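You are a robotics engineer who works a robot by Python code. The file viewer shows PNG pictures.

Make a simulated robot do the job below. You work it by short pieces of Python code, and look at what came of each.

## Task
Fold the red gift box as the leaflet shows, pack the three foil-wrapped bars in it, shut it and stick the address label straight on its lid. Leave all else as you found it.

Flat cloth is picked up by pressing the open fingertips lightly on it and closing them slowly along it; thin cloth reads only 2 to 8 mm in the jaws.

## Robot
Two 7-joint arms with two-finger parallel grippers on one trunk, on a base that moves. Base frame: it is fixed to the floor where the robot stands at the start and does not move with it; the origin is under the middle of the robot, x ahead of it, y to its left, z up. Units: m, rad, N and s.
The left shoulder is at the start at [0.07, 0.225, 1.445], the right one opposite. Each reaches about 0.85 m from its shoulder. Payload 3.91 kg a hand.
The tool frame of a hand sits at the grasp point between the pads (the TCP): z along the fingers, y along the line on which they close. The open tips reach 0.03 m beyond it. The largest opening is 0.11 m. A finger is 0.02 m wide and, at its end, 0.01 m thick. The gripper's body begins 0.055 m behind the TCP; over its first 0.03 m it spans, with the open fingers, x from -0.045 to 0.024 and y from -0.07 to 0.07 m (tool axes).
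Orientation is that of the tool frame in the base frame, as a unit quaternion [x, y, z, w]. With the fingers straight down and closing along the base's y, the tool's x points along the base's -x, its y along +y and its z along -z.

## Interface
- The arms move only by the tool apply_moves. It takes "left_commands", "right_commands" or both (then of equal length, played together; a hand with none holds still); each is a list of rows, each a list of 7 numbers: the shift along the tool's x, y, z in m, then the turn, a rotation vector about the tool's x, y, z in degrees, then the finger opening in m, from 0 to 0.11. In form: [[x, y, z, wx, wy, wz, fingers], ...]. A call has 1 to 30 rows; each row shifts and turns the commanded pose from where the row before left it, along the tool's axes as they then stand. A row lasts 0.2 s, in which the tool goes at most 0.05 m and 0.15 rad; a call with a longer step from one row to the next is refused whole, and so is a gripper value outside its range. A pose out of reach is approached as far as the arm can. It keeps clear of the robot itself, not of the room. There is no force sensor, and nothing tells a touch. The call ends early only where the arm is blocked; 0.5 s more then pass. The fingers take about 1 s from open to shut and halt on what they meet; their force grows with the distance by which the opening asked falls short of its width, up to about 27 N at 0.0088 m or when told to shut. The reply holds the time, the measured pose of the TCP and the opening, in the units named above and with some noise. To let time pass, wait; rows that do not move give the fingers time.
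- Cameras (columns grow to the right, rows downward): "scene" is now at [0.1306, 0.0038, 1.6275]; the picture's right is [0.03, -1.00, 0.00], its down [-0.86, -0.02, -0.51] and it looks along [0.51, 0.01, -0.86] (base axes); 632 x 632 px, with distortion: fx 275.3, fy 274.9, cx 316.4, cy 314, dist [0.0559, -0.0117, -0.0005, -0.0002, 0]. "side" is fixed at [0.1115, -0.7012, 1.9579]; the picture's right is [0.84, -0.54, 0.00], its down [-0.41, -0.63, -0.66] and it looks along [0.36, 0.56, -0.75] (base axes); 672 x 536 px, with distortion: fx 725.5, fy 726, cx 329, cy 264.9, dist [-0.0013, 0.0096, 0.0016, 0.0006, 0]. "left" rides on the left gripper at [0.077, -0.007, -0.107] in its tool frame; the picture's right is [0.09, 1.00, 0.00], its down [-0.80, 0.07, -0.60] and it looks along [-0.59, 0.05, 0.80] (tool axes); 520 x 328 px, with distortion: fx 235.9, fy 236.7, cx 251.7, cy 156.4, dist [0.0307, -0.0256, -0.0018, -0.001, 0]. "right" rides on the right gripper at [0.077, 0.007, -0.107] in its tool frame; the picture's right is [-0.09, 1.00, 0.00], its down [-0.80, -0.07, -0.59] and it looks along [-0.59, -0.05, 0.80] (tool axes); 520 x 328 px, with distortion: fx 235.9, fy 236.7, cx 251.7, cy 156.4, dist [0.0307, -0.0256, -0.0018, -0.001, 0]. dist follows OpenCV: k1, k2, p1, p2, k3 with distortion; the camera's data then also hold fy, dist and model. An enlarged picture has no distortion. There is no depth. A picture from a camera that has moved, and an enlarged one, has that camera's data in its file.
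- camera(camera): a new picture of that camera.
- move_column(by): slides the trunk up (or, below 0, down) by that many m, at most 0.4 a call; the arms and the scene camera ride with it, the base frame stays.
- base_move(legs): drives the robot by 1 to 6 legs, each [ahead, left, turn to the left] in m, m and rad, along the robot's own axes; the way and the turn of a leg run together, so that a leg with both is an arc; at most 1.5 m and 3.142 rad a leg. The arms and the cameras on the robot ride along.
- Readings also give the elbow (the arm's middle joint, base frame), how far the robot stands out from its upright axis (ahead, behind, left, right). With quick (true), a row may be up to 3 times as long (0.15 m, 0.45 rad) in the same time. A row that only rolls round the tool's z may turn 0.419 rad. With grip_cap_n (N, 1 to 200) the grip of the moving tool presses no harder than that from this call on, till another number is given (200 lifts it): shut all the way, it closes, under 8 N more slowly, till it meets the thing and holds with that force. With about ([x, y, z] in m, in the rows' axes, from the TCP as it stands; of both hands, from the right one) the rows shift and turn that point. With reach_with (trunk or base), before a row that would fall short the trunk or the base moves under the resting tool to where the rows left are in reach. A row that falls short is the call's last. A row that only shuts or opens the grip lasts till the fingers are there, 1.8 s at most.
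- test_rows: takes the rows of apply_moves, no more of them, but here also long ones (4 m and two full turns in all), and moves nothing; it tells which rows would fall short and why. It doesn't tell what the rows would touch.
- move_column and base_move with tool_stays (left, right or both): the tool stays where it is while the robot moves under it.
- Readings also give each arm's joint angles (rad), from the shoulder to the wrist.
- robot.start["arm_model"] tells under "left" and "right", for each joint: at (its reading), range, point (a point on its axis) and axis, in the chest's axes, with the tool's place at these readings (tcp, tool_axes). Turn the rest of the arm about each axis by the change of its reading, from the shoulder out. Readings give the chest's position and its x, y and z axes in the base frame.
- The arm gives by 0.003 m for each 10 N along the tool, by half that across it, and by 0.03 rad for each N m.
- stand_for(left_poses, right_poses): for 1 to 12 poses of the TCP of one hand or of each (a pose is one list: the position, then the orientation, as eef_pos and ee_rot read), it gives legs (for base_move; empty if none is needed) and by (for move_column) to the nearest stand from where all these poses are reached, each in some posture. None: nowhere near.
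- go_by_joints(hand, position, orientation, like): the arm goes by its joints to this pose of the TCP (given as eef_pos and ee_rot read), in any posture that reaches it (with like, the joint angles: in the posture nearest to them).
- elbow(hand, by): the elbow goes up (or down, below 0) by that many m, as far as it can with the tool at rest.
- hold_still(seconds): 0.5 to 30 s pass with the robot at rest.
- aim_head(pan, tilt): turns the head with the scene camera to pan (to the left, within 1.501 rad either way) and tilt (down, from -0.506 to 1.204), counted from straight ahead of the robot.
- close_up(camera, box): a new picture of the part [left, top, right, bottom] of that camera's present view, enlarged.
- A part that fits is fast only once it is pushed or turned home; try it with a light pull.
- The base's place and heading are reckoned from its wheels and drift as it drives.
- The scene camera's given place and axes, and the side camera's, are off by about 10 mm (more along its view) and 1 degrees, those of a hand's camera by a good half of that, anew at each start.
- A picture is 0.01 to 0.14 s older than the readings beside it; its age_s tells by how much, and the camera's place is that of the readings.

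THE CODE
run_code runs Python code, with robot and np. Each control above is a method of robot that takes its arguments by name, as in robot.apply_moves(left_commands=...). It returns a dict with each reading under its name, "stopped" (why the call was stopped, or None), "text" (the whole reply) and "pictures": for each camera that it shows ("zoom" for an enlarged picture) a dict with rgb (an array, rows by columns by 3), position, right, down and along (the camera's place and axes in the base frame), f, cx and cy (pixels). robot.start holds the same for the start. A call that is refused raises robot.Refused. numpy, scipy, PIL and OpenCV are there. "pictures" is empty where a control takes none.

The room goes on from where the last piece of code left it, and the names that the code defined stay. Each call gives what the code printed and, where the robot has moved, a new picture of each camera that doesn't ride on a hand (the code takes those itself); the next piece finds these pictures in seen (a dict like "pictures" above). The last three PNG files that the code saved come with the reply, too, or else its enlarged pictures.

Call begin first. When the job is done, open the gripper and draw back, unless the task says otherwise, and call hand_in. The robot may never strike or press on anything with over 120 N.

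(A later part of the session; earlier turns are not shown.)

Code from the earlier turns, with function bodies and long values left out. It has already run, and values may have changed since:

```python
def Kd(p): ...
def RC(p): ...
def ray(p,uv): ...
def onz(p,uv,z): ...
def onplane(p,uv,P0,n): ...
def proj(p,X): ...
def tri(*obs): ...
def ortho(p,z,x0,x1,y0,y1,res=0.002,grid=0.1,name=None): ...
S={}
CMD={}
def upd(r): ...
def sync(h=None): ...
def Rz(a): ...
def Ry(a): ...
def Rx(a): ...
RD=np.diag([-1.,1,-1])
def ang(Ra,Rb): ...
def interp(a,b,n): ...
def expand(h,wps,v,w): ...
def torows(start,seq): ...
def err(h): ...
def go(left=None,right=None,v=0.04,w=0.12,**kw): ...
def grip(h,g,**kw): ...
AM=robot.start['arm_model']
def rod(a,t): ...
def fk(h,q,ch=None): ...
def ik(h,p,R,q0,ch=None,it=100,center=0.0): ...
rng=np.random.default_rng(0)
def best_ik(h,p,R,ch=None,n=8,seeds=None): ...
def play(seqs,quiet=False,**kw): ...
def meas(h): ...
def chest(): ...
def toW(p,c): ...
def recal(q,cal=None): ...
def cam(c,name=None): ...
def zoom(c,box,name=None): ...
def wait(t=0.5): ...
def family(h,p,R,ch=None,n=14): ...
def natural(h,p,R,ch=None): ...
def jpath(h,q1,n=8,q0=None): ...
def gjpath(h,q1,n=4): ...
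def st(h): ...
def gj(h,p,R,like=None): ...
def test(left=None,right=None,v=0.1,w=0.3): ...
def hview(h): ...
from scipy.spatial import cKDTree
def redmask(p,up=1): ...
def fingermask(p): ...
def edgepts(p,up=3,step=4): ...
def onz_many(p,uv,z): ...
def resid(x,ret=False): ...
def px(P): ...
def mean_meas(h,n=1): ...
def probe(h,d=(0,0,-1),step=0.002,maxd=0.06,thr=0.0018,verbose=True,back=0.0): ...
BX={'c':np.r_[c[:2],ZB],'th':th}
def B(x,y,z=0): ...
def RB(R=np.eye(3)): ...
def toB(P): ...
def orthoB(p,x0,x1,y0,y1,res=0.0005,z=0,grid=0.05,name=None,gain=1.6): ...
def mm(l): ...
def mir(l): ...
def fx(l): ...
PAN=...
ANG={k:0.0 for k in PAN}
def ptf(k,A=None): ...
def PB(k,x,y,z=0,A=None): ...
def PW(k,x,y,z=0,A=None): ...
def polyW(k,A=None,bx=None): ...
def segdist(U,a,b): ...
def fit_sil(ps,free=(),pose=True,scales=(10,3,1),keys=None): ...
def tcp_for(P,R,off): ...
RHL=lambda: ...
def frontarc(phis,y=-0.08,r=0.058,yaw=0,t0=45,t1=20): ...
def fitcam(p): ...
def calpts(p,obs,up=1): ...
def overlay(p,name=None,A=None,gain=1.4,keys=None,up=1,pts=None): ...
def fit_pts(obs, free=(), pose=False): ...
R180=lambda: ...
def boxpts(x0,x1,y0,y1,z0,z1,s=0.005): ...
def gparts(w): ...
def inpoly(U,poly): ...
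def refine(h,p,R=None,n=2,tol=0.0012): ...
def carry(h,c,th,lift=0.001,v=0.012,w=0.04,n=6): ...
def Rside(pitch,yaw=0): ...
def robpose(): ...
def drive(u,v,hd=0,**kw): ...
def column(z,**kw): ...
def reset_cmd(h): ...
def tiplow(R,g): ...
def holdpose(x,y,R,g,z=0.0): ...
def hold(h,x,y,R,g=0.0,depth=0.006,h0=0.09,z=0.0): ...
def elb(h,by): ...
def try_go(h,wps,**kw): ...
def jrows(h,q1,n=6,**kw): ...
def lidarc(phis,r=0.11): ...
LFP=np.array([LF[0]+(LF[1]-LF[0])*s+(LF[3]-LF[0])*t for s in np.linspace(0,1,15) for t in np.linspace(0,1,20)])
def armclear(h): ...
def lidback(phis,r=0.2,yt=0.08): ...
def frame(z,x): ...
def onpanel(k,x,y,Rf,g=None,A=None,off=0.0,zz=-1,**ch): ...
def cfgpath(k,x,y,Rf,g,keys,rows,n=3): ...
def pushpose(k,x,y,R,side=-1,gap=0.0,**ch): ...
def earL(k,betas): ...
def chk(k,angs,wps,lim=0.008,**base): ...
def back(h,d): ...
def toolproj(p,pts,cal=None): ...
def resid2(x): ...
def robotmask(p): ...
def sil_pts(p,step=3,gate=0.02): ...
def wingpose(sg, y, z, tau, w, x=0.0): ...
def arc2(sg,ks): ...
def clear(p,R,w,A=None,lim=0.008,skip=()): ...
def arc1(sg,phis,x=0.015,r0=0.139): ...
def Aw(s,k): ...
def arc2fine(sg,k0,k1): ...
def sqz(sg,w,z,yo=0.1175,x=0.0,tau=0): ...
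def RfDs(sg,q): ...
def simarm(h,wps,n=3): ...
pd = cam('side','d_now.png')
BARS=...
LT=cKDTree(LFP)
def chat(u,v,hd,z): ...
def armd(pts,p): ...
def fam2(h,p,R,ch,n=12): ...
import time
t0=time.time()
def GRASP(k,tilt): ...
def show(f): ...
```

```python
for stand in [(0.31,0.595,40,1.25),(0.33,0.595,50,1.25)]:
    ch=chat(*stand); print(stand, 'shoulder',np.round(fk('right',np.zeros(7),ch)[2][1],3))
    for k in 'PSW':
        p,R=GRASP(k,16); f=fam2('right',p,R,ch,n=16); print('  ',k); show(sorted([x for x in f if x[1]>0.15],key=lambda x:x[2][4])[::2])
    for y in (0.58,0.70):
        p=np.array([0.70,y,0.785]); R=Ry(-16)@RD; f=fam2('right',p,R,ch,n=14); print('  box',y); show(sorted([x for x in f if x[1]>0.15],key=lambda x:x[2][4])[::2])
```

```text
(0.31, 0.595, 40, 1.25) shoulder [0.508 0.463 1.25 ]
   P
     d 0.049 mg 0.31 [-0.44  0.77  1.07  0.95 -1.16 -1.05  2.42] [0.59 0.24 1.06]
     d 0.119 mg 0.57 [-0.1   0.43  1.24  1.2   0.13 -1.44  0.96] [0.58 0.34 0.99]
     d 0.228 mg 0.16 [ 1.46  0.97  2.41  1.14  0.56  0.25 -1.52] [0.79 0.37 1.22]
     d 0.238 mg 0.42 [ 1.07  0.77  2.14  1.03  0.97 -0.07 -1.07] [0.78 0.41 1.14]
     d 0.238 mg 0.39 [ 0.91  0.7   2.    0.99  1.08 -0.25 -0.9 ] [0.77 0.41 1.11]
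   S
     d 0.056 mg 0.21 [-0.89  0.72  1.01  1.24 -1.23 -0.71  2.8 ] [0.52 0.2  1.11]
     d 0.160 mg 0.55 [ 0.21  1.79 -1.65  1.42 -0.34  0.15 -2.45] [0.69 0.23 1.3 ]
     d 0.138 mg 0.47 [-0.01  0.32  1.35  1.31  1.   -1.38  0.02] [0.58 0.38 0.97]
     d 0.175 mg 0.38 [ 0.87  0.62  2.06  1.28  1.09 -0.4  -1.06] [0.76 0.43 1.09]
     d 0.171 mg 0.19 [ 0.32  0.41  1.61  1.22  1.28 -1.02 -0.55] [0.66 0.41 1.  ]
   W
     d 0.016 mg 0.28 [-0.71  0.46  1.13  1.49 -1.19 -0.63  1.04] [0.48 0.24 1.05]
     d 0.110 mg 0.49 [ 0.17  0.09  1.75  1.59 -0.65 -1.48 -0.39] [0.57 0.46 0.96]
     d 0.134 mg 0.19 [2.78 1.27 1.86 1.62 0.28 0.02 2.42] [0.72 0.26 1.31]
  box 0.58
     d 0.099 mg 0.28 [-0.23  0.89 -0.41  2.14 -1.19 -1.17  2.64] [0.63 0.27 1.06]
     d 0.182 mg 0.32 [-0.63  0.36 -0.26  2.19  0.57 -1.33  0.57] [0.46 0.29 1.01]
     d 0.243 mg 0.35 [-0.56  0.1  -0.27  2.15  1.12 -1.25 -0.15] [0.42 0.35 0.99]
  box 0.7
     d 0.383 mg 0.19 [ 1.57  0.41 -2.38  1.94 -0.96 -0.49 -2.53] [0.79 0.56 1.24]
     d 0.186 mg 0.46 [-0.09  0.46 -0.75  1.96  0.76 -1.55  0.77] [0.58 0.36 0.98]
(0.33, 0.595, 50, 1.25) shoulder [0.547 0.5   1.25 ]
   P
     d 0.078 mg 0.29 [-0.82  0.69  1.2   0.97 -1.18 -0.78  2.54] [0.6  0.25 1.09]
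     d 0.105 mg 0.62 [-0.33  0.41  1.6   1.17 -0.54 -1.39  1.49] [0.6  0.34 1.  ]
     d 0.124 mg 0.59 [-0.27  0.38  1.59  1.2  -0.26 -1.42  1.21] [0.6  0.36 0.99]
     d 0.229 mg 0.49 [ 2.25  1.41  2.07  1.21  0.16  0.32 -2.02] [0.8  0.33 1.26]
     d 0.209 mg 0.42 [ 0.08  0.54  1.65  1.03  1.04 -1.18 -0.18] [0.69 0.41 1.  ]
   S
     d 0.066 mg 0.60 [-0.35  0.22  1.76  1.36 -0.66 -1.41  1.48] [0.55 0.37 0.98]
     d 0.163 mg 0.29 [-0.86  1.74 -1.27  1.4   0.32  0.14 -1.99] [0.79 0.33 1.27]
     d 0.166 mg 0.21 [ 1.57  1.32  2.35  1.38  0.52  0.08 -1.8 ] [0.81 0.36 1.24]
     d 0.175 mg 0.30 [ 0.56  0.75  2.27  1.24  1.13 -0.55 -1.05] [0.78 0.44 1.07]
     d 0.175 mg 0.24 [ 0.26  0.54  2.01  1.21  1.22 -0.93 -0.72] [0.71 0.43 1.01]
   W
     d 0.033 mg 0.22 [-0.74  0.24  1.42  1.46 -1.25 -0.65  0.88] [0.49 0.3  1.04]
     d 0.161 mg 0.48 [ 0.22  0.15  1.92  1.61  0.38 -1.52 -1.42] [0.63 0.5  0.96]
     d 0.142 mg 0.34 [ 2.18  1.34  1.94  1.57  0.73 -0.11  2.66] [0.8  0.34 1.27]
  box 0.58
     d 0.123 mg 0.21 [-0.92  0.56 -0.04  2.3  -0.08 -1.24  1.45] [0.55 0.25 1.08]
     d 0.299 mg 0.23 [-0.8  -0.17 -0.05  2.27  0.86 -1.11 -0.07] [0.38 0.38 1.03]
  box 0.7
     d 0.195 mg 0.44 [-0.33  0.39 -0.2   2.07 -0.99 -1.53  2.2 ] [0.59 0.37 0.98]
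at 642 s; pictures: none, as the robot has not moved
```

```python
drive(0.09,0.595)
print(meas('left')[0],np.round(meas('left')[1],2)); print(meas('right')[0])
ps=cam('scene'); zs=zoom('scene',[200,230,380,410]); zd=zoom('side',[150,60,330,260])
bx0=dict(BX); an0=dict(ANG)
fit_sil([zs,zd],free=[],scales=(4,2,1))
overlay(zs,'a.png'); overlay(zd,'b.png')
Rg=RB(Ry(-25)@RD)
for g in (0.04,0.009):
    print(clear(B(-0.035,0.114,0.05),Rg,g,lim=0.012))
print(clear(B(-0.035,0.114,0.05)-0.09*Rg[:,2],Rg,0.04,lim=0.02))
```

```text
drive None (array([0.09  , 0.5921, 0.    ]), np.float64(0.05729577951308237))
[0.4901 0.8519 0.9797] [[ 0.72 -0.18  0.67]
 [-0.11 -0.98 -0.15]
 [ 0.68  0.04 -0.73]]
[0.4185 0.5312 0.9497]
box [0.4886 0.6188 0.7525] 0.10 {} med 0.47
{}
{'f+:eFL': 5, 'f+:oL': 1, 'f+:sL': 2, 'f+:iL': 8, 'f-:eFL': 0, 'f-:oL': 6, 'f-:sL': 0, 'f-:iL': 0}
{}
at 644 s; pictures: scene, side, a.png, b.png
```

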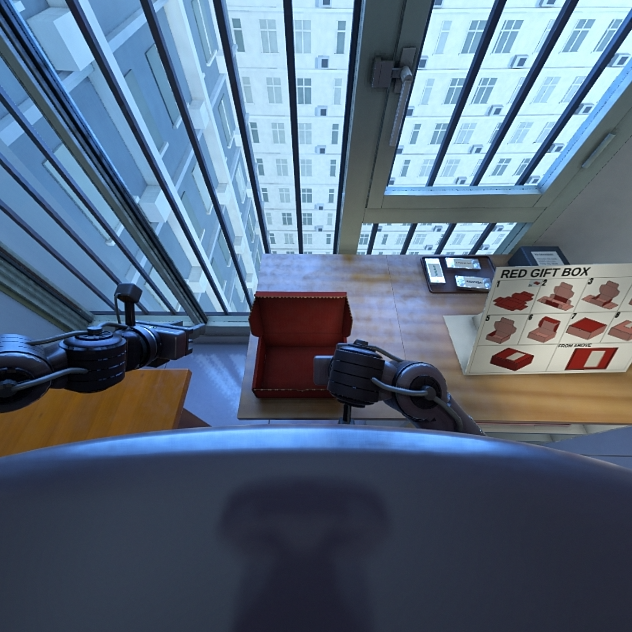

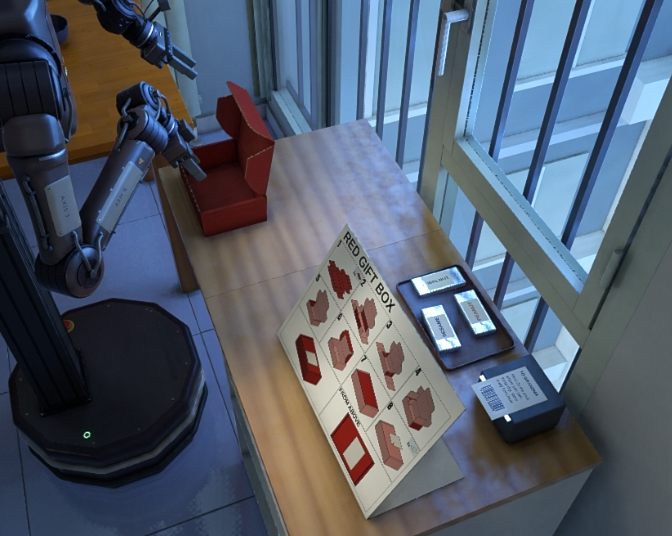

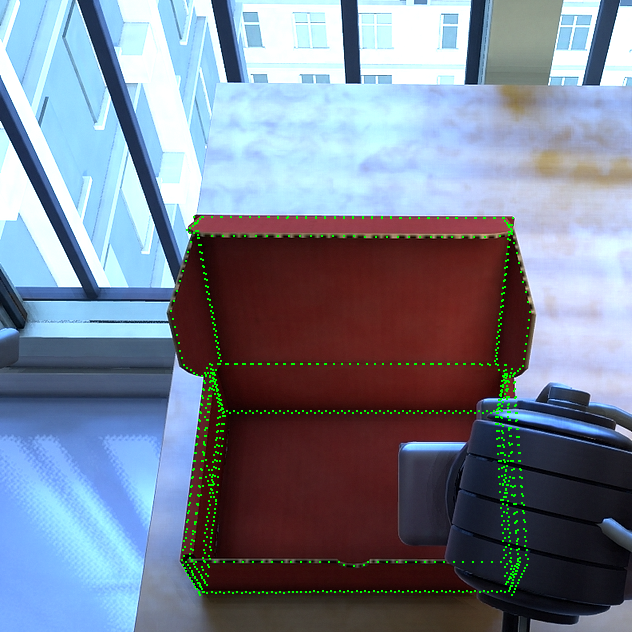

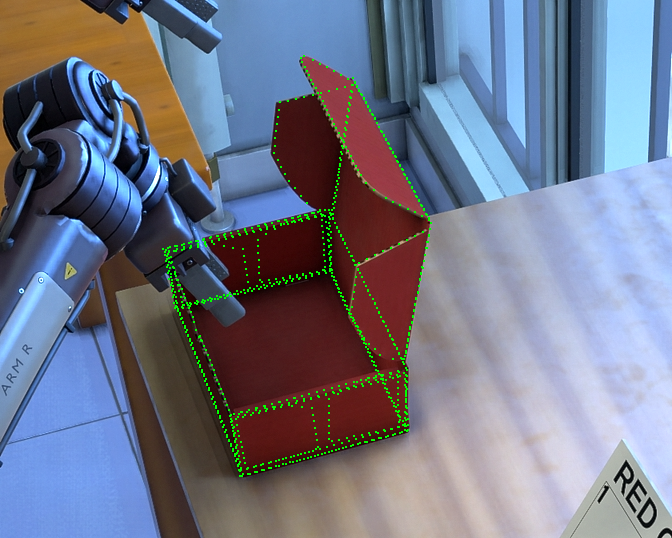

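```python
for tilt in (30,35,40):
    Rg=RB(Ry(-tilt)@Rz(180)@RD); pg=B(-0.03,0.113,0.062)
    print(tilt,clear(pg,Rg,0.04,lim=0.02), clear(pg-0.09*Rg[:,2],Rg,0.04,lim=0.02))
Rg=RB(Ry(-35)@Rz(180)@RD)
wps=[(pg-0.09*Rg[:,2]+[0,0.03,0.03],Rg,0.04),(pg-0.06*Rg[:,2],Rg),(pg,Rg),(pg+[0.23,0.026,0],Rg)]
test(left=wps)
```

```text
30 {'f+:eFL': 17, 'f+:sL': 17, 'f+:iL': 16, 'f-:oL': 16, 'f-:sL': 17} {}
35 {'f+:eFL': 17, 'f+:sL': 17, 'f+:iL': 16, 'f-:oL': 16, 'f-:sL': 17} {}
40 {'f+:F': 18, 'f+:eFL': 17, 'f+:sL': 17, 'f+:iL': 16, 'f-:eFL': 20, 'f-:oL': 16, 'f-:sL': 17} {}
every row is in reach
at 644 s; pictures: scene, side
```

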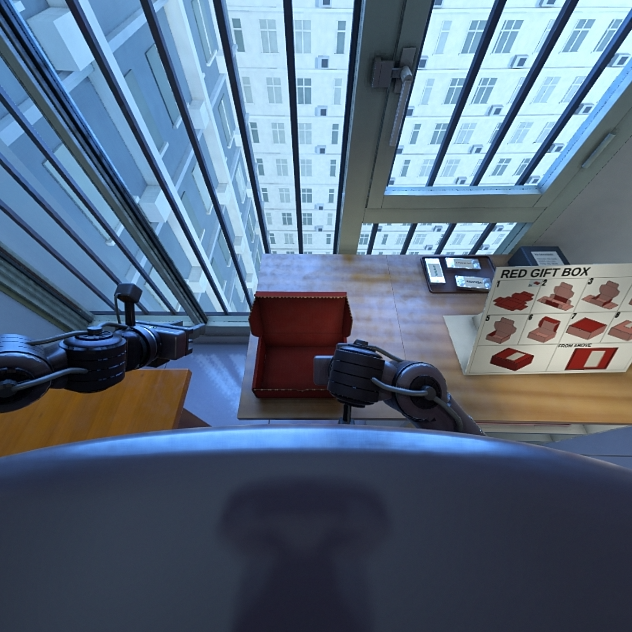

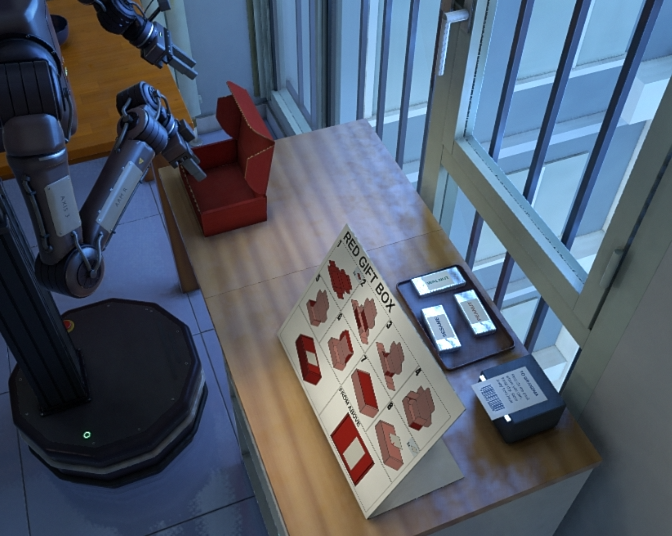

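```python
go(left=wps[:2]); go(left=[(pg,Rg)],v=0.02)
grip('left',0.0); print(S['left_gripper_width'])
carry('left',[0.715,0.64],0.0,lift=0.001,v=0.02)
print(S['left_gripper_width'])
grip('left',0.04)
go(left=[(CMD['left'][0]-0.07*CMD['left'][1][:,2],None),(np.array([0.50,0.80,0.98]),None)])
st('left')
zs=zoom('scene',[220,170,380,330]); zd=zoom('side',[230,30,410,230])
fit_sil([zs,zd],free=[],scales=(4,2,1))
overlay(zs,'a.png'); overlay(zd,'b.png')
```

```text
left pos [0.4251 0.731  0.8623] err mm [ 1.1 -0.7 -1.3] deg [0.1 0.  0.2] w 0.0405 t 646.1
left pos [0.4589 0.7321 0.8137] err mm [ 0.5  0.4 -0.8] deg [-0.  0.  0.] w 0.0405 t 647.9
left pos [0.4591 0.7324 0.8139] err mm [ 0.6  0.6 -0.6] deg [-0.1  0.1 -0. ] w 0.0089 t 648.9
0.0089
every row is in reach
left pos [0.6863 0.7526 0.8127] err mm [ 1.3 -0.4 -1.8] deg [-0.3  0.2  0. ] w 0.0089 t 651.9
0.0089
left pos [0.686  0.7527 0.8125] err mm [ 1.  -0.3 -2. ] deg [ 0.3  0.2 -0. ] w 0.0398 t 652.6
left pos [0.5008 0.798  0.9794] err mm [ 0.8 -2.  -0.6] deg [ 0.2  0.  -0.1] w 0.0398 t 654.5
left [ 0.44  1.06 -0.72  2.35 -1.29 -0.98 -0.79] elbow [0.2436 1.0731 1.1551] chest z 1.2908
box [0.7149 0.6408 0.7525] 0.16 {} med 0.31
at 654 s; pictures: scene, side, a.png, b.png
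```

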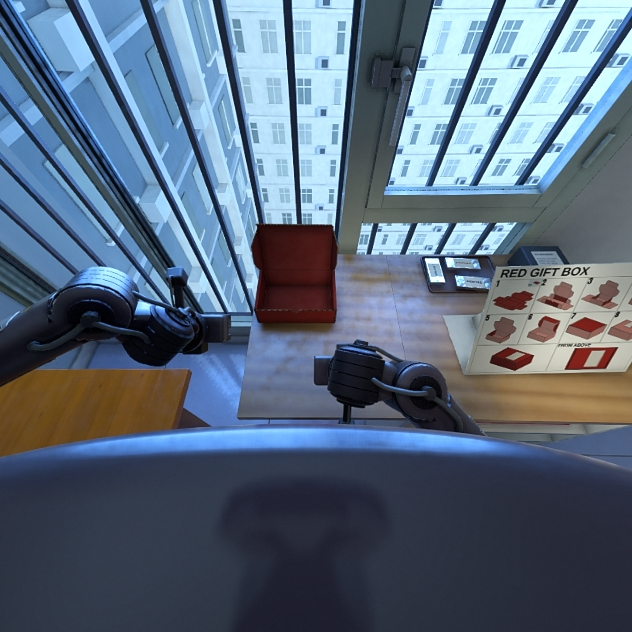

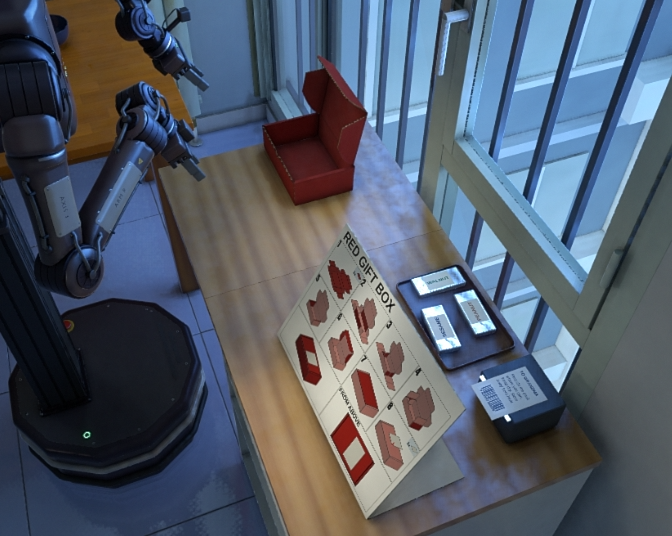

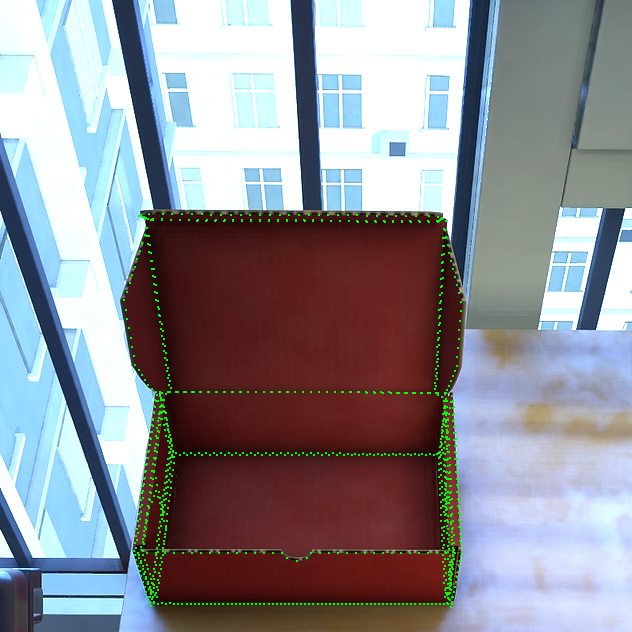

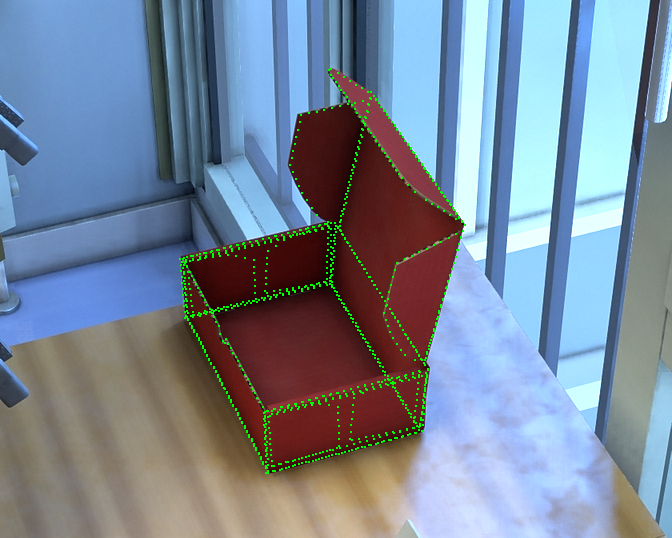

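```python
print('left wall floor line',onz(pd,(240,112),0.0),onz(pd,(200,125),0.0))
drive(0.09,0.605,40)
drive(0.20,0.605,40)
print(meas('left')[0],meas('right')[0]); print(armclear('right'))
```

```text
left wall floor line [0.8584 1.9129 0.    ] [ 0.6701  1.887  -0.    ]
drive None (array([0.092 , 0.6032, 0.    ]), np.float64(40.680003454288446))
drive None (array([0.1998, 0.6049, 0.    ]), np.float64(40.27893299769687))
[0.3819 1.0306 0.9784] [0.4914 0.7737 0.9497]
0.257
at 660 s; pictures: scene, side
```

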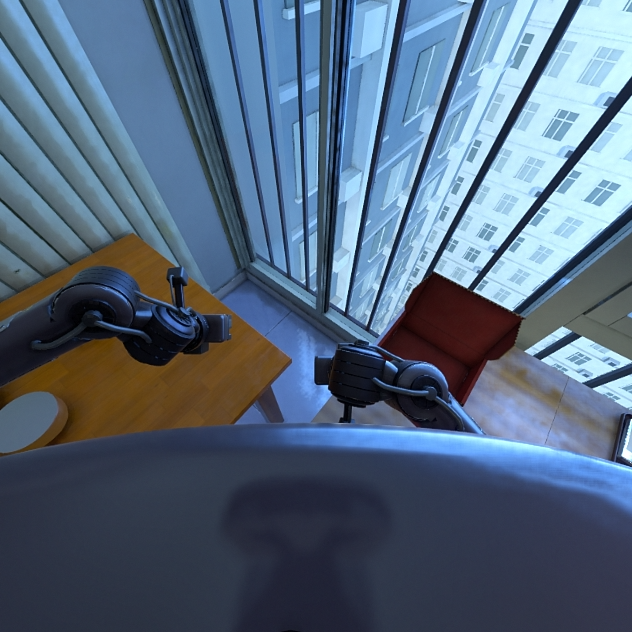

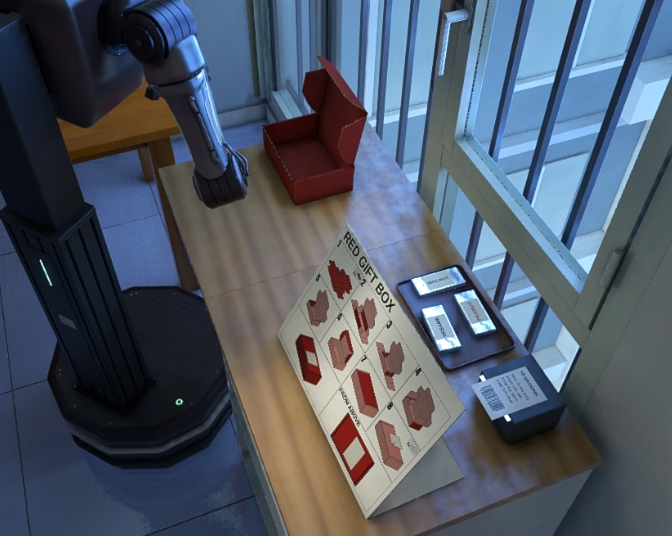

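```python
drive(0.31,0.605,40)
upd(robot.aim_head(pan=-1.15,tilt=0.95))
print(meas('left')[0],meas('right')[0]); print(armclear('right')); st('right')
```

```text
drive None (array([0.3114, 0.6072, 0.    ]), np.float64(39.877862541105294))
[0.4937 1.0303 0.9795] [0.6028 0.7722 0.9501]
0.214
right [-0.13  0.39 -0.66  2.35 -0.61 -1.7   1.35] elbow [0.561  0.3888 1.0105] chest z 1.2918
at 664 s; pictures: scene, side
```

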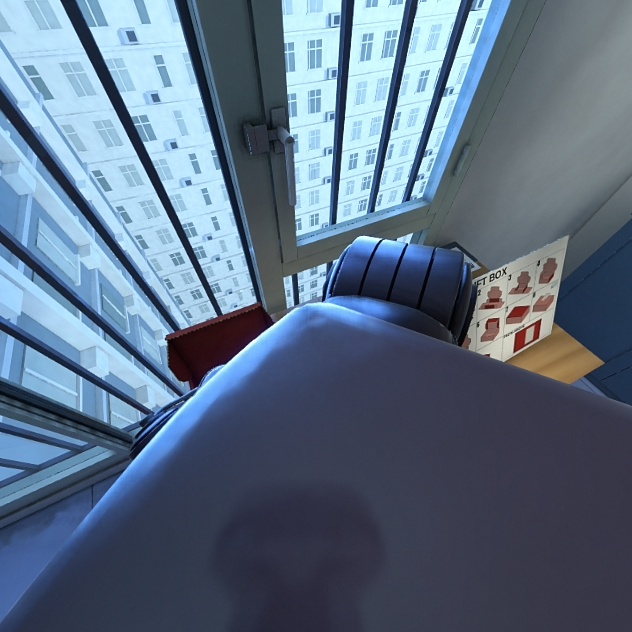

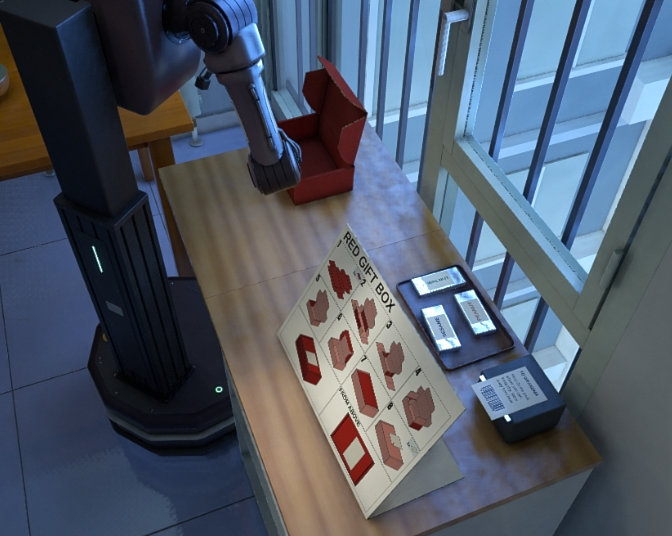

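```python
T=16
RT=Ry(-T)@RD
def boxclear(h):
    p_,R_,pts,_=fk(h,np.array(S[h+'_joint angles'])); P=np.vstack([np.linspace(a,b,10) for a,b in zip(pts[1:5],pts[2:6])])
    Q=np.vstack([np.linspace(a,b,8) for k in PAN for a,b in zip(polyW(k),np.roll(polyW(k),1,0))])
    return round(float(cKDTree(Q).query(P)[0].min()),3)
def stat(h='right'):
    st(h); print('   leaflet',armclear(h),'box',boxclear(h))
path=[(np.array([0.65,0.68,0.90]),Rz(20)@RT,0.07),(np.array([0.655,0.56,0.89]),RT),(np.array([0.68,0.44,0.89]),RT),(np.array([0.78,0.32,0.89]),RT),(np.array([0.83,0.19,0.89]),RT)]
for w_ in path: print(clear(w_[0],w_[1],0.07,lim=0.03))
test(right=path); print(simarm('right',path))
for w_ in path[:3]:
    go(right=[w_]); stat()
```

```text
{}
{}
{}
{}
{}
every row is in reach
0.124
right pos [0.6506 0.6796 0.8987] err mm [ 0.6 -0.4 -1.3] deg [-0.2 -0.1  0.2] w 0.07 t 665.8
right [-0.48  0.4  -0.3   2.36 -0.43 -1.59  1.25] elbow [0.4992 0.3223 1.0378] chest z 1.2918
   leaflet 0.188 box 0.188
right pos [0.6545 0.5591 0.8891] err mm [-0.5 -0.9 -0.9] deg [-0.  -0.2 -0.1] w 0.07 t 667.2
right [-0.96  0.53  0.02  2.5  -0.27 -1.36  1.42] elbow [0.4532 0.2363 1.126 ] chest z 1.2918
   leaflet 0.206 box 0.189
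right pos [0.6802 0.4404 0.8883] err mm [ 0.2  0.4 -1.7] deg [ 0.1 -0.1 -0.1] w 0.07 t 669.2
right [-1.12  0.18  0.67  2.47 -1.   -0.95  1.57] elbow [0.3548 0.2647 1.1468] chest z 1.2908
   leaflet 0.211 box 0.203
at 669 s; pictures: scene, side
```

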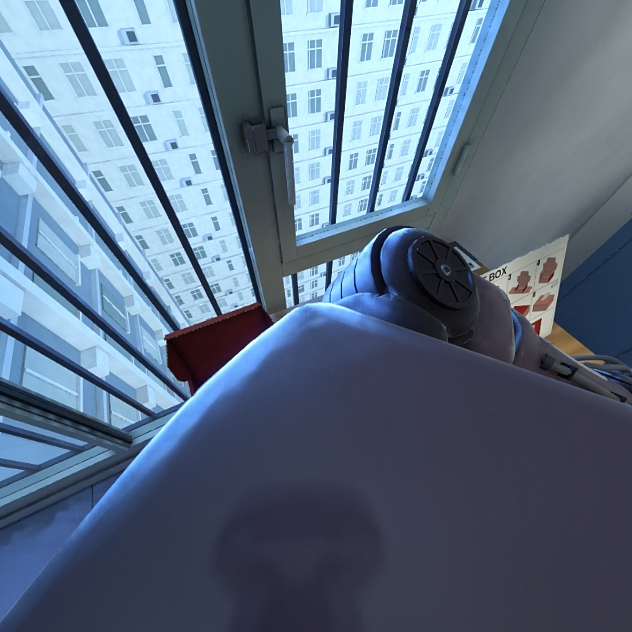

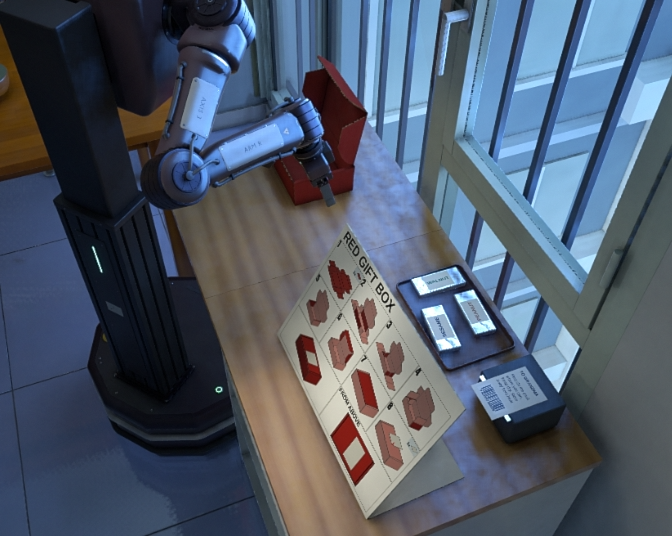

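```python
go(right=[(np.array([0.77,0.38,0.89]),RT)]); stat()
# family at this pose
p,R=CMD['right']
f=fam2('right',p,R,chest(),n=24); show(sorted([x for x in f if x[1]>0.05],key=lambda x:x[2][4])[::2])
```

```text
right pos [0.7685 0.3798 0.8887] err mm [-1.5 -0.2 -1.3] deg [ 0.2  0.1 -0.1] w 0.07 t 670.4
right [-0.92  0.39  0.9   2.21 -1.32 -0.77  1.74] elbow [0.4352 0.25   1.1147] chest z 1.2907
   leaflet 0.154 box 0.195
     d 0.154 mg 0.06 [-0.82  0.34  0.91  2.2  -1.41 -0.83  1.72] [0.43 0.26 1.09]
     d 0.157 mg 0.16 [-0.99  0.48  0.87  2.22 -1.25 -0.74  1.8 ] [0.45 0.23 1.14]
     d 0.224 mg 0.24 [ 0.5   2.02 -1.56  2.28 -0.32 -0.42  2.34] [0.65 0.23 1.39]
     d 0.224 mg 0.23 [-0.22  2.11 -1.08  2.28 -0.04 -0.4   2.51] [0.71 0.3  1.42]
     d 0.224 mg 0.05 [ 1.95  0.44  2.33  2.26  0.67 -0.5   2.95] [0.79 0.53 1.38]
at 670 s; pictures: scene, side
```

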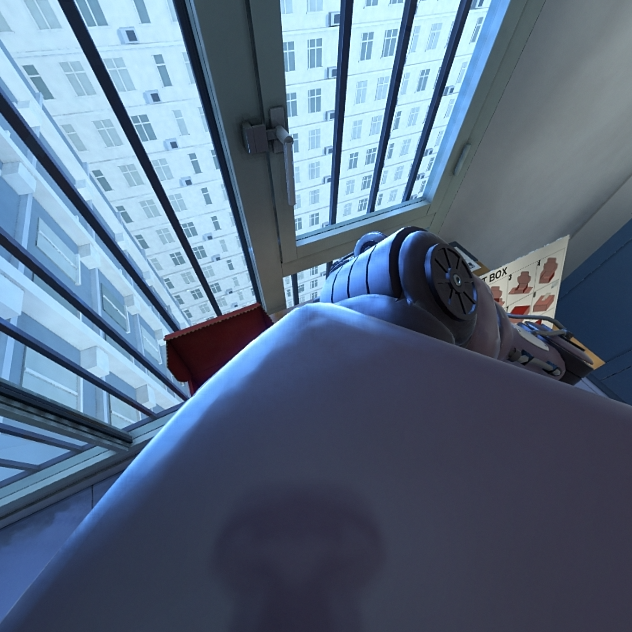

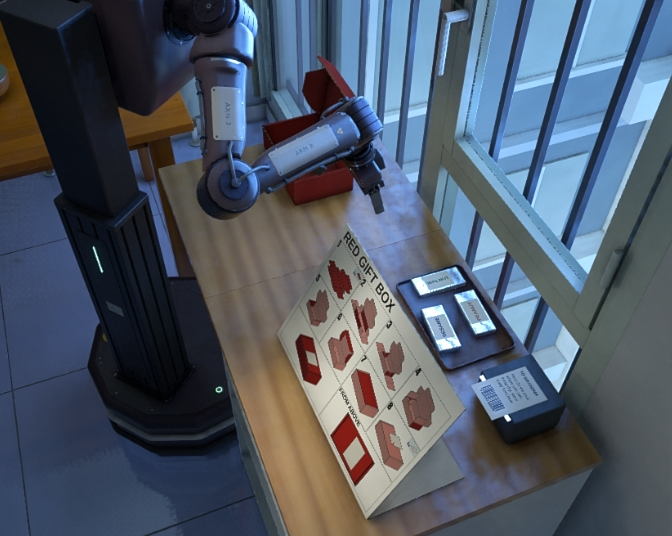

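```python
ps1=cam('scene'); 
print('handle tip',tri((ps1,(293,204)),(pd,(442,73))),'handle top',tri((ps1,(287,137)),(pd,(447,18))))
print('frame corner',tri((ps1,(297,240)),(pd,(462,133))))
def RG(yaw,tilt=16): return Rz(yaw)@Ry(tilt)@RD     # wrist leans away from the camera side
def simpath(h,q,wps,ch=None,n=4,center=0.0,cur=None):
    q=np.array(q,float); p_,R_,_,_=fk(h,q,ch); cur=(p_,R_)
    for wp in wps:
        mn=9; mgm=9
        for p_,R_ in interp(cur,(np.array(wp[0]),wp[1]),n):
            q,e,mg,pts=ik(h,p_,R_,q,ch,it=30,center=center); mn=min(mn,armd(pts,p_)); mgm=min(mgm,mg)
        cur=(np.array(wp[0]),wp[1]); print(np.round(wp[0],3),'e %.3f mg %.2f d %.3f'%(e,mgm,mn),np.round(q,2),np.round(pts[3],2))
    return q
q0=np.array([0.5,2.02,-1.56,2.28,-0.32,-0.42,2.34])
pth=[((0.77,0.38,0.89),Rz(90)@RD),((0.77,0.38,0.89),RG(180)),((0.82,0.18,0.88),RG(180)),((0.82,0.18,0.787),RG(180)),((0.82,0.18,0.88),RG(180)),((0.876,0.10,0.88),RG(86)),((0.876,0.10,0.787),RG(86)),((0.876,0.10,0.88),RG(86)),((0.79,0.09,0.787),RG(84)),((0.77,0.38,0.89),RG(130)),((0.68,0.44,0.89),RG(180)),((0.655,0.56,0.89),RG(180)),((0.67,0.70,0.89),RG(180)),((0.68,0.70,0.787),RG(180)),((0.68,0.58,0.787),RG(180))]
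simpath('right',q0,pth,center=0.1)
```

```text
handle tip (array([0.9241, 0.4078, 1.1261]), [0.0004, 0.0004]) handle top (array([0.9209, 0.41  , 1.2512]), [0.0048, 0.0048])
frame corner (array([0.9787, 0.3813, 0.9798]), [0.0, 0.0])
[0.77 0.38 0.89] e 0.000 mg 0.26 d 0.223 [ 0.27  1.98 -1.2   2.15 -0.61 -0.08  0.93] [0.68 0.25 1.39]
[0.77 0.38 0.89] e 0.000 mg 0.23 d 0.224 [ 0.1   2.05 -1.28  2.28 -0.18 -0.41 -0.71] [0.68 0.26 1.41]
[0.82 0.18 0.88] e 0.000 mg 0.33 d 0.143 [-0.04  2.02 -1.58  1.75  0.26  0.08 -0.83] [0.69 0.27 1.4 ]
[0.82  0.18  0.787] e 0.000 mg 0.62 d 0.120 [-0.15  1.72 -1.48  1.52  0.27  0.02 -0.82] [0.71 0.25 1.32]
[0.82 0.18 0.88] e 0.000 mg 0.54 d 0.125 [-0.16  2.02 -1.52  1.75  0.32  0.07 -0.78] [0.7  0.28 1.4 ]
[0.876 0.1   0.88 ] e 0.000 mg 0.55 d 0.163 [ 0.05  1.83 -1.28  1.31 -0.56  0.28  0.59] [0.7  0.25 1.35]
[0.876 0.1   0.787] e 0.000 mg 0.80 d 0.210 [ 0.01  1.53 -1.2   1.02 -0.57  0.22  0.5 ] [0.71 0.25 1.26]
[0.876 0.1   0.88 ] e 0.000 mg 0.73 d 0.223 [-0.01  1.84 -1.25  1.31 -0.53  0.29  0.61] [0.7  0.25 1.35]
[0.79  0.09  0.787] e 0.000 mg 0.76 d 0.160 [-0.1   1.67 -1.43  1.33 -0.25  0.14  0.75] [0.71 0.25 1.3 ]
[0.77 0.38 0.89] e 0.000 mg 0.27 d 0.157 [ 0.06  1.91 -0.98  2.25 -0.74 -0.47  0.42] [0.7  0.26 1.38]
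[0.68 0.44 0.89] e 0.004 mg 0.02 d 0.250 [ 0.19  1.9  -1.42  2.49 -0.17 -0.76 -0.75] [0.69 0.25 1.37]
[0.655 0.56  0.89 ] e 0.000 mg 0.02 d 0.248 [ 1.03  1.17 -1.8   2.45 -1.37 -0.95  0.42] [0.77 0.34 1.22]
[0.67 0.7  0.89] e 0.000 mg 0.07 d 0.349 [ 1.54  0.53 -2.13  2.15 -1.3  -0.53  0.76] [0.8  0.54 1.27]
[0.68  0.7   0.787] e 0.000 mg 0.20 d 0.365 [ 1.08  0.63 -1.9   1.85 -1.16 -0.81  0.33] [0.78 0.49 1.16]
[0.68  0.58  0.787] e 0.000 mg 0.33 d 0.248 [ 0.67  1.13 -1.64  2.1  -0.79 -1.01 -0.23] [0.75 0.33 1.17]
at 670 s; pictures: none, as the robot has not moved
```

```python
elb('right',0.15); stat()
elb('right',0.13); stat()
```

```text
None
right [-1.15  0.6   0.85  2.23 -1.09 -0.66  1.85] elbow [0.4635 0.2044 1.1834] chest z 1.2909
[-1.2 -0.  -1.7] [ 0.1  0.1 -0.1]
right [-1.15  0.6   0.85  2.23 -1.09 -0.66  1.85] elbow [0.4635 0.2044 1.1834] chest z 1.2909
   leaflet 0.165 box 0.194
None
right [-1.15  0.6   0.85  2.23 -1.09 -0.66  1.85] elbow [0.4593 0.2035 1.182 ] chest z 1.2909
[-1.4  0.  -1.4] [ 0.1 -0.1 -0.1]
right [-1.15  0.6   0.85  2.23 -1.09 -0.66  1.85] elbow [0.4593 0.2035 1.182 ] chest z 1.2909
   leaflet 0.165 box 0.195
at 672 s; pictures: scene, side
```

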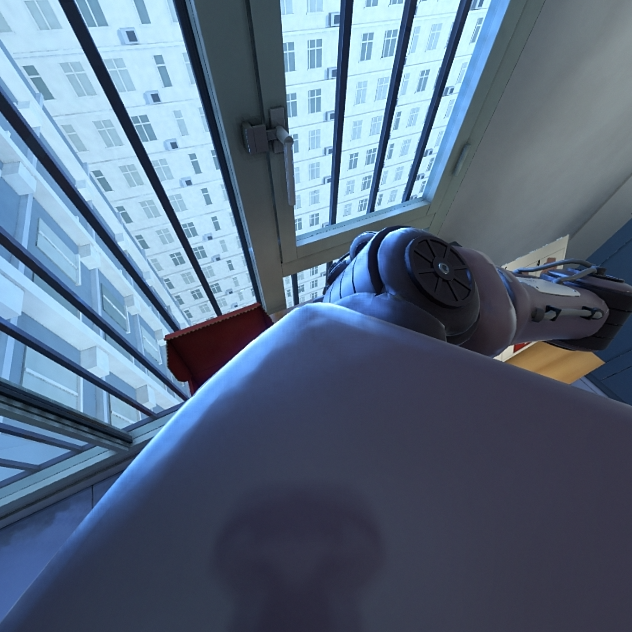

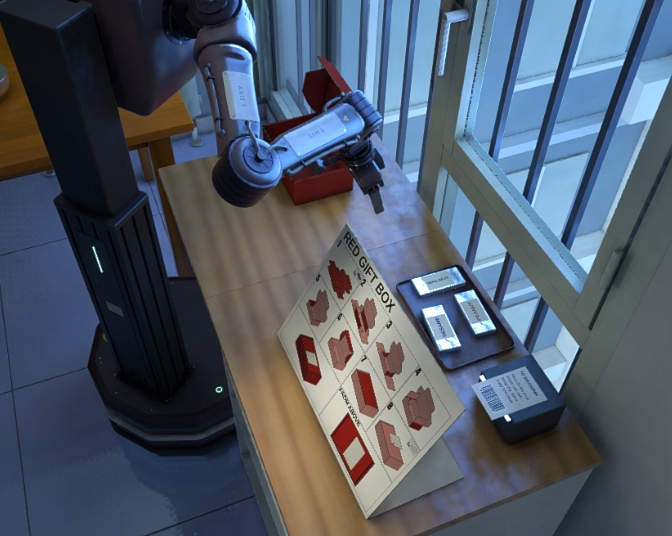

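```python
q=np.array(S['right_joint angles'])
p,R=CMD['right']
for seed in ([-1.0,1.9,-0.6,2.28,0,-0.4,2.4],[-0.6,1.8,-0.8,2.28,-0.4,-0.4,2.3],[0.1,1.7,-1.2,2.28,-0.6,-0.5,2.2]):
    q1,e,mg,pts=ik('right',p,R,np.array(seed),it=60); print(np.round(q1,2),e,mg,np.round(pts[3],2))
    for i in range(0,9):
        qq=q+(q1-q)*i/8; p_,R_,pts,_=fk('right',qq); print('   ',np.round(p_,3),'z',np.round(R_[:,2],2),'el',np.round(pts[3],2),'d %.3f'%armd(pts,p_))
```

```text
[-0.73  2.33 -0.84  2.28  0.26 -0.41  2.7 ] 1.5799827308838496e-06 0.23417062677974299 [0.76 0.39 1.43]
    [0.768 0.377 0.889] z [ 0.28  0.   -0.96] el [0.46 0.2  1.18] d 0.165
    [0.775 0.462 0.876] z [ 0.27  0.14 -0.95] el [0.53 0.19 1.19] d 0.166
    [0.758 0.524 0.864] z [ 0.23  0.24 -0.94] el [0.59 0.2  1.2 ] d 0.173
    [0.732 0.557 0.852] z [ 0.18  0.29 -0.94] el [0.64 0.22 1.22] d 0.197
    [0.707 0.56  0.84 ] z [ 0.13  0.29 -0.95] el [0.69 0.24 1.26] d 0.231
    [0.694 0.536 0.831] z [ 0.11  0.25 -0.96] el [0.73 0.27 1.29] d 0.258
    [0.701 0.492 0.833] z [ 0.12  0.18 -0.98] el [0.75 0.31 1.34] d 0.265
    [0.727 0.437 0.85 ] z [ 0.18  0.09 -0.98] el [0.77 0.35 1.38] d 0.246
    [0.77 0.38 0.89] z [ 0.28  0.   -0.96] el [0.76 0.39 1.43] d 0.224
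[-0.42  2.18 -0.96  2.28  0.06 -0.4   2.57] 5.106891371523504e-06 0.23219544194187902 [0.73 0.33 1.43]
    [0.768 0.377 0.889] z [ 0.28  0.   -0.96] el [0.46 0.2  1.18] d 0.165
    [0.773 0.47  0.876] z [ 0.27  0.16 -0.95] el [0.52 0.2  1.18] d 0.163
    [0.757 0.538 0.868] z [ 0.22  0.27 -0.94] el [0.58 0.2  1.19] d 0.165
    [0.732 0.575 0.859] z [ 0.16  0.32 -0.93] el [0.63 0.22 1.21] d 0.185
    [0.71  0.579 0.849] z [ 0.12  0.32 -0.94] el [0.68 0.23 1.24] d 0.219
    [0.701 0.555 0.84 ] z [ 0.1   0.28 -0.96] el [0.71 0.26 1.28] d 0.253
    [0.71  0.509 0.84 ] z [ 0.12  0.2  -0.97] el [0.73 0.28 1.32] d 0.269
    [0.735 0.449 0.855] z [ 0.18  0.11 -0.98] el [0.74 0.3  1.38] d 0.256
    [0.77 0.38 0.89] z [ 0.28  0.   -0.96] el [0.73 0.33 1.43] d 0.224
[ 0.13  2.04 -1.3   2.28 -0.19 -0.41  2.42] 0.00013470584437463764 0.23344949281842187 [0.68 0.26 1.41]
    [0.768 0.377 0.889] z [ 0.28  0.   -0.96] el [0.46 0.2  1.18] d 0.165
    [0.77  0.489 0.876] z [ 0.25  0.2  -0.95] el [0.52 0.2  1.16] d 0.158
    [0.752 0.568 0.873] z [ 0.2   0.33 -0.92] el [0.58 0.21 1.16] d 0.151
    [0.728 0.609 0.87 ] z [ 0.14  0.37 -0.92] el [0.64 0.23 1.18] d 0.167
    [0.711 0.612 0.862] z [ 0.1   0.36 -0.93] el [0.68 0.24 1.21] d 0.207
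    [0.71  0.582 0.853] z [ 0.09  0.3  -0.95] el [0.71 0.25 1.26] d 0.248
    [0.725 0.529 0.852] z [ 0.13  0.21 -0.97] el [0.72 0.26 1.31] d 0.271
    [0.749 0.459 0.864] z [ 0.2   0.11 -0.97] el [0.71 0.26 1.36] d 0.267
    [0.77 0.38 0.89] z [ 0.28  0.   -0.96] el [0.68 0.26 1.41] d 0.224
at 672 s; pictures: none, as the robot has not moved
```

```python
q=np.array(S['right_joint angles'])
for tgt,Rt in (((0.80,0.16,0.95),RT),((0.80,0.16,0.95),Rz(90)@RD)):
  for seed in ([-0.8,2.1,-1.0,1.8,0.5,0,2.4],[-0.3,2.0,-1.4,1.8,0.2,0,2.3]):
    q1,e,mg,pts=ik('right',np.array(tgt),Rt,np.array(seed),it=60); print(np.round(q1,2),e,mg,np.round(pts[3],2))
    for i in range(0,9):
        qq=q+(q1-q)*i/8; p_,R_,pts,_=fk('right',qq); print('   ',np.round(p_,3),'z',np.round(R_[:,2],2),'el',np.round(pts[3],2),'d %.3f'%armd(pts,p_))
```

```text
[-0.68  2.21 -1.49  1.82  0.8   0.05  2.57] 4.561228812551734e-05 0.3517021546912411 [0.75 0.35 1.42]
    [0.768 0.377 0.889] z [ 0.28  0.   -0.96] el [0.46 0.2  1.18] d 0.165
    [0.758 0.464 0.849] z [ 0.22  0.19 -0.96] el [0.52 0.2  1.18] d 0.156
    [0.727 0.515 0.814] z [ 0.13  0.29 -0.95] el [0.58 0.2  1.19] d 0.154
    [0.691 0.521 0.782] z [ 0.06  0.33 -0.94] el [0.63 0.21 1.21] d 0.163
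    [0.669 0.485 0.759] z [ 0.03  0.31 -0.95] el [0.67 0.23 1.24] d 0.170
    [0.671 0.414 0.755] z [ 0.03  0.25 -0.97] el [0.71 0.25 1.28] d 0.156
    [0.699 0.325 0.78 ] z [ 0.08  0.17 -0.98] el [0.74 0.28 1.32] d 0.111
    [0.747 0.234 0.845] z [ 0.17  0.08 -0.98] el [0.75 0.31 1.37] d 0.096
    [0.8  0.16 0.95] z [ 0.28 -0.   -0.96] el [0.75 0.35 1.42] d 0.145
[-0.25  2.21 -1.62  1.85  0.51  0.15  2.4 ] 0.00019507676304436107 0.3508718655754408 [0.7  0.31 1.45]
    [0.768 0.377 0.889] z [ 0.28  0.   -0.96] el [0.46 0.2  1.18] d 0.165
    [0.76  0.482 0.854] z [ 0.21  0.23 -0.95] el [0.53 0.2  1.17] d 0.155
    [0.731 0.546 0.827] z [ 0.11  0.35 -0.93] el [0.59 0.21 1.18] d 0.153
    [0.701 0.561 0.801] z [ 0.02  0.39 -0.92] el [0.64 0.22 1.2 ] d 0.171
    [0.687 0.53  0.779] z [-0.02  0.37 -0.93] el [0.68 0.24 1.23] d 0.193
    [0.697 0.461 0.772] z [-0.02  0.3  -0.95] el [0.71 0.25 1.28] d 0.195
    [0.731 0.367 0.793] z [ 0.04  0.21 -0.98] el [0.73 0.27 1.33] d 0.162
    [0.772 0.261 0.852] z [ 0.15  0.11 -0.98] el [0.72 0.29 1.39] d 0.132
    [0.8  0.16 0.95] z [ 0.28 -0.   -0.96] el [0.7  0.31 1.45] d 0.145
[-1.08  2.3  -1.33  1.68  0.92  0.26  1.27] 1.646500050776445e-05 0.07470522923886813 [0.79 0.4  1.37]
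    [0.768 0.377 0.889] z [ 0.28  0.   -0.96] el [0.46 0.2  1.18] d 0.165
    [0.754 0.448 0.843] z [ 0.2   0.17 -0.97] el [0.52 0.19 1.19] d 0.155
    [0.72  0.483 0.8  ] z [ 0.11  0.26 -0.96] el [0.58 0.2  1.21] d 0.153
    [0.681 0.476 0.765] z [ 0.03  0.29 -0.96] el [0.63 0.21 1.23] d 0.156
    [0.655 0.429 0.744] z [-0.02  0.26 -0.96] el [0.68 0.23 1.25] d 0.149
    [0.654 0.355 0.746] z [-0.04  0.21 -0.98] el [0.72 0.26 1.28] d 0.121
    [0.682 0.273 0.78 ] z [-0.04  0.15 -0.99] el [0.75 0.3  1.31] d 0.084
    [0.735 0.202 0.849] z [-0.02  0.08 -1.  ] el [0.78 0.35 1.34] d 0.111
    [0.8  0.16 0.95] z [-0. -0. -1.] el [0.79 0.4  1.37] d 0.171
[-0.62  2.25 -1.39  1.73  0.52  0.4   1.04] 0.00018133350910215067 0.3155350276405229 [0.75 0.35 1.43]
    [0.768 0.377 0.889] z [ 0.28  0.   -0.96] el [0.46 0.2  1.18] d 0.165
    [0.757 0.466 0.849] z [ 0.19  0.21 -0.96] el [0.52 0.2  1.18] d 0.156
    [0.726 0.518 0.816] z [ 0.08  0.33 -0.94] el [0.58 0.2  1.19] d 0.155
    [0.692 0.525 0.786] z [-0.03  0.37 -0.93] el [0.63 0.21 1.21] d 0.167
    [0.673 0.491 0.764] z [-0.1   0.35 -0.93] el [0.68 0.23 1.24] d 0.181
    [0.677 0.422 0.76 ] z [-0.13  0.29 -0.95] el [0.72 0.26 1.28] d 0.175
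    [0.706 0.334 0.784] z [-0.12  0.21 -0.97] el [0.74 0.29 1.33] d 0.147
    [0.753 0.241 0.846] z [-0.07  0.11 -0.99] el [0.75 0.32 1.38] d 0.143
    [0.8  0.16 0.95] z [-0.  0. -1.] el [0.75 0.35 1.43] d 0.171
at 672 s; pictures: none, as the robot has not moved
```

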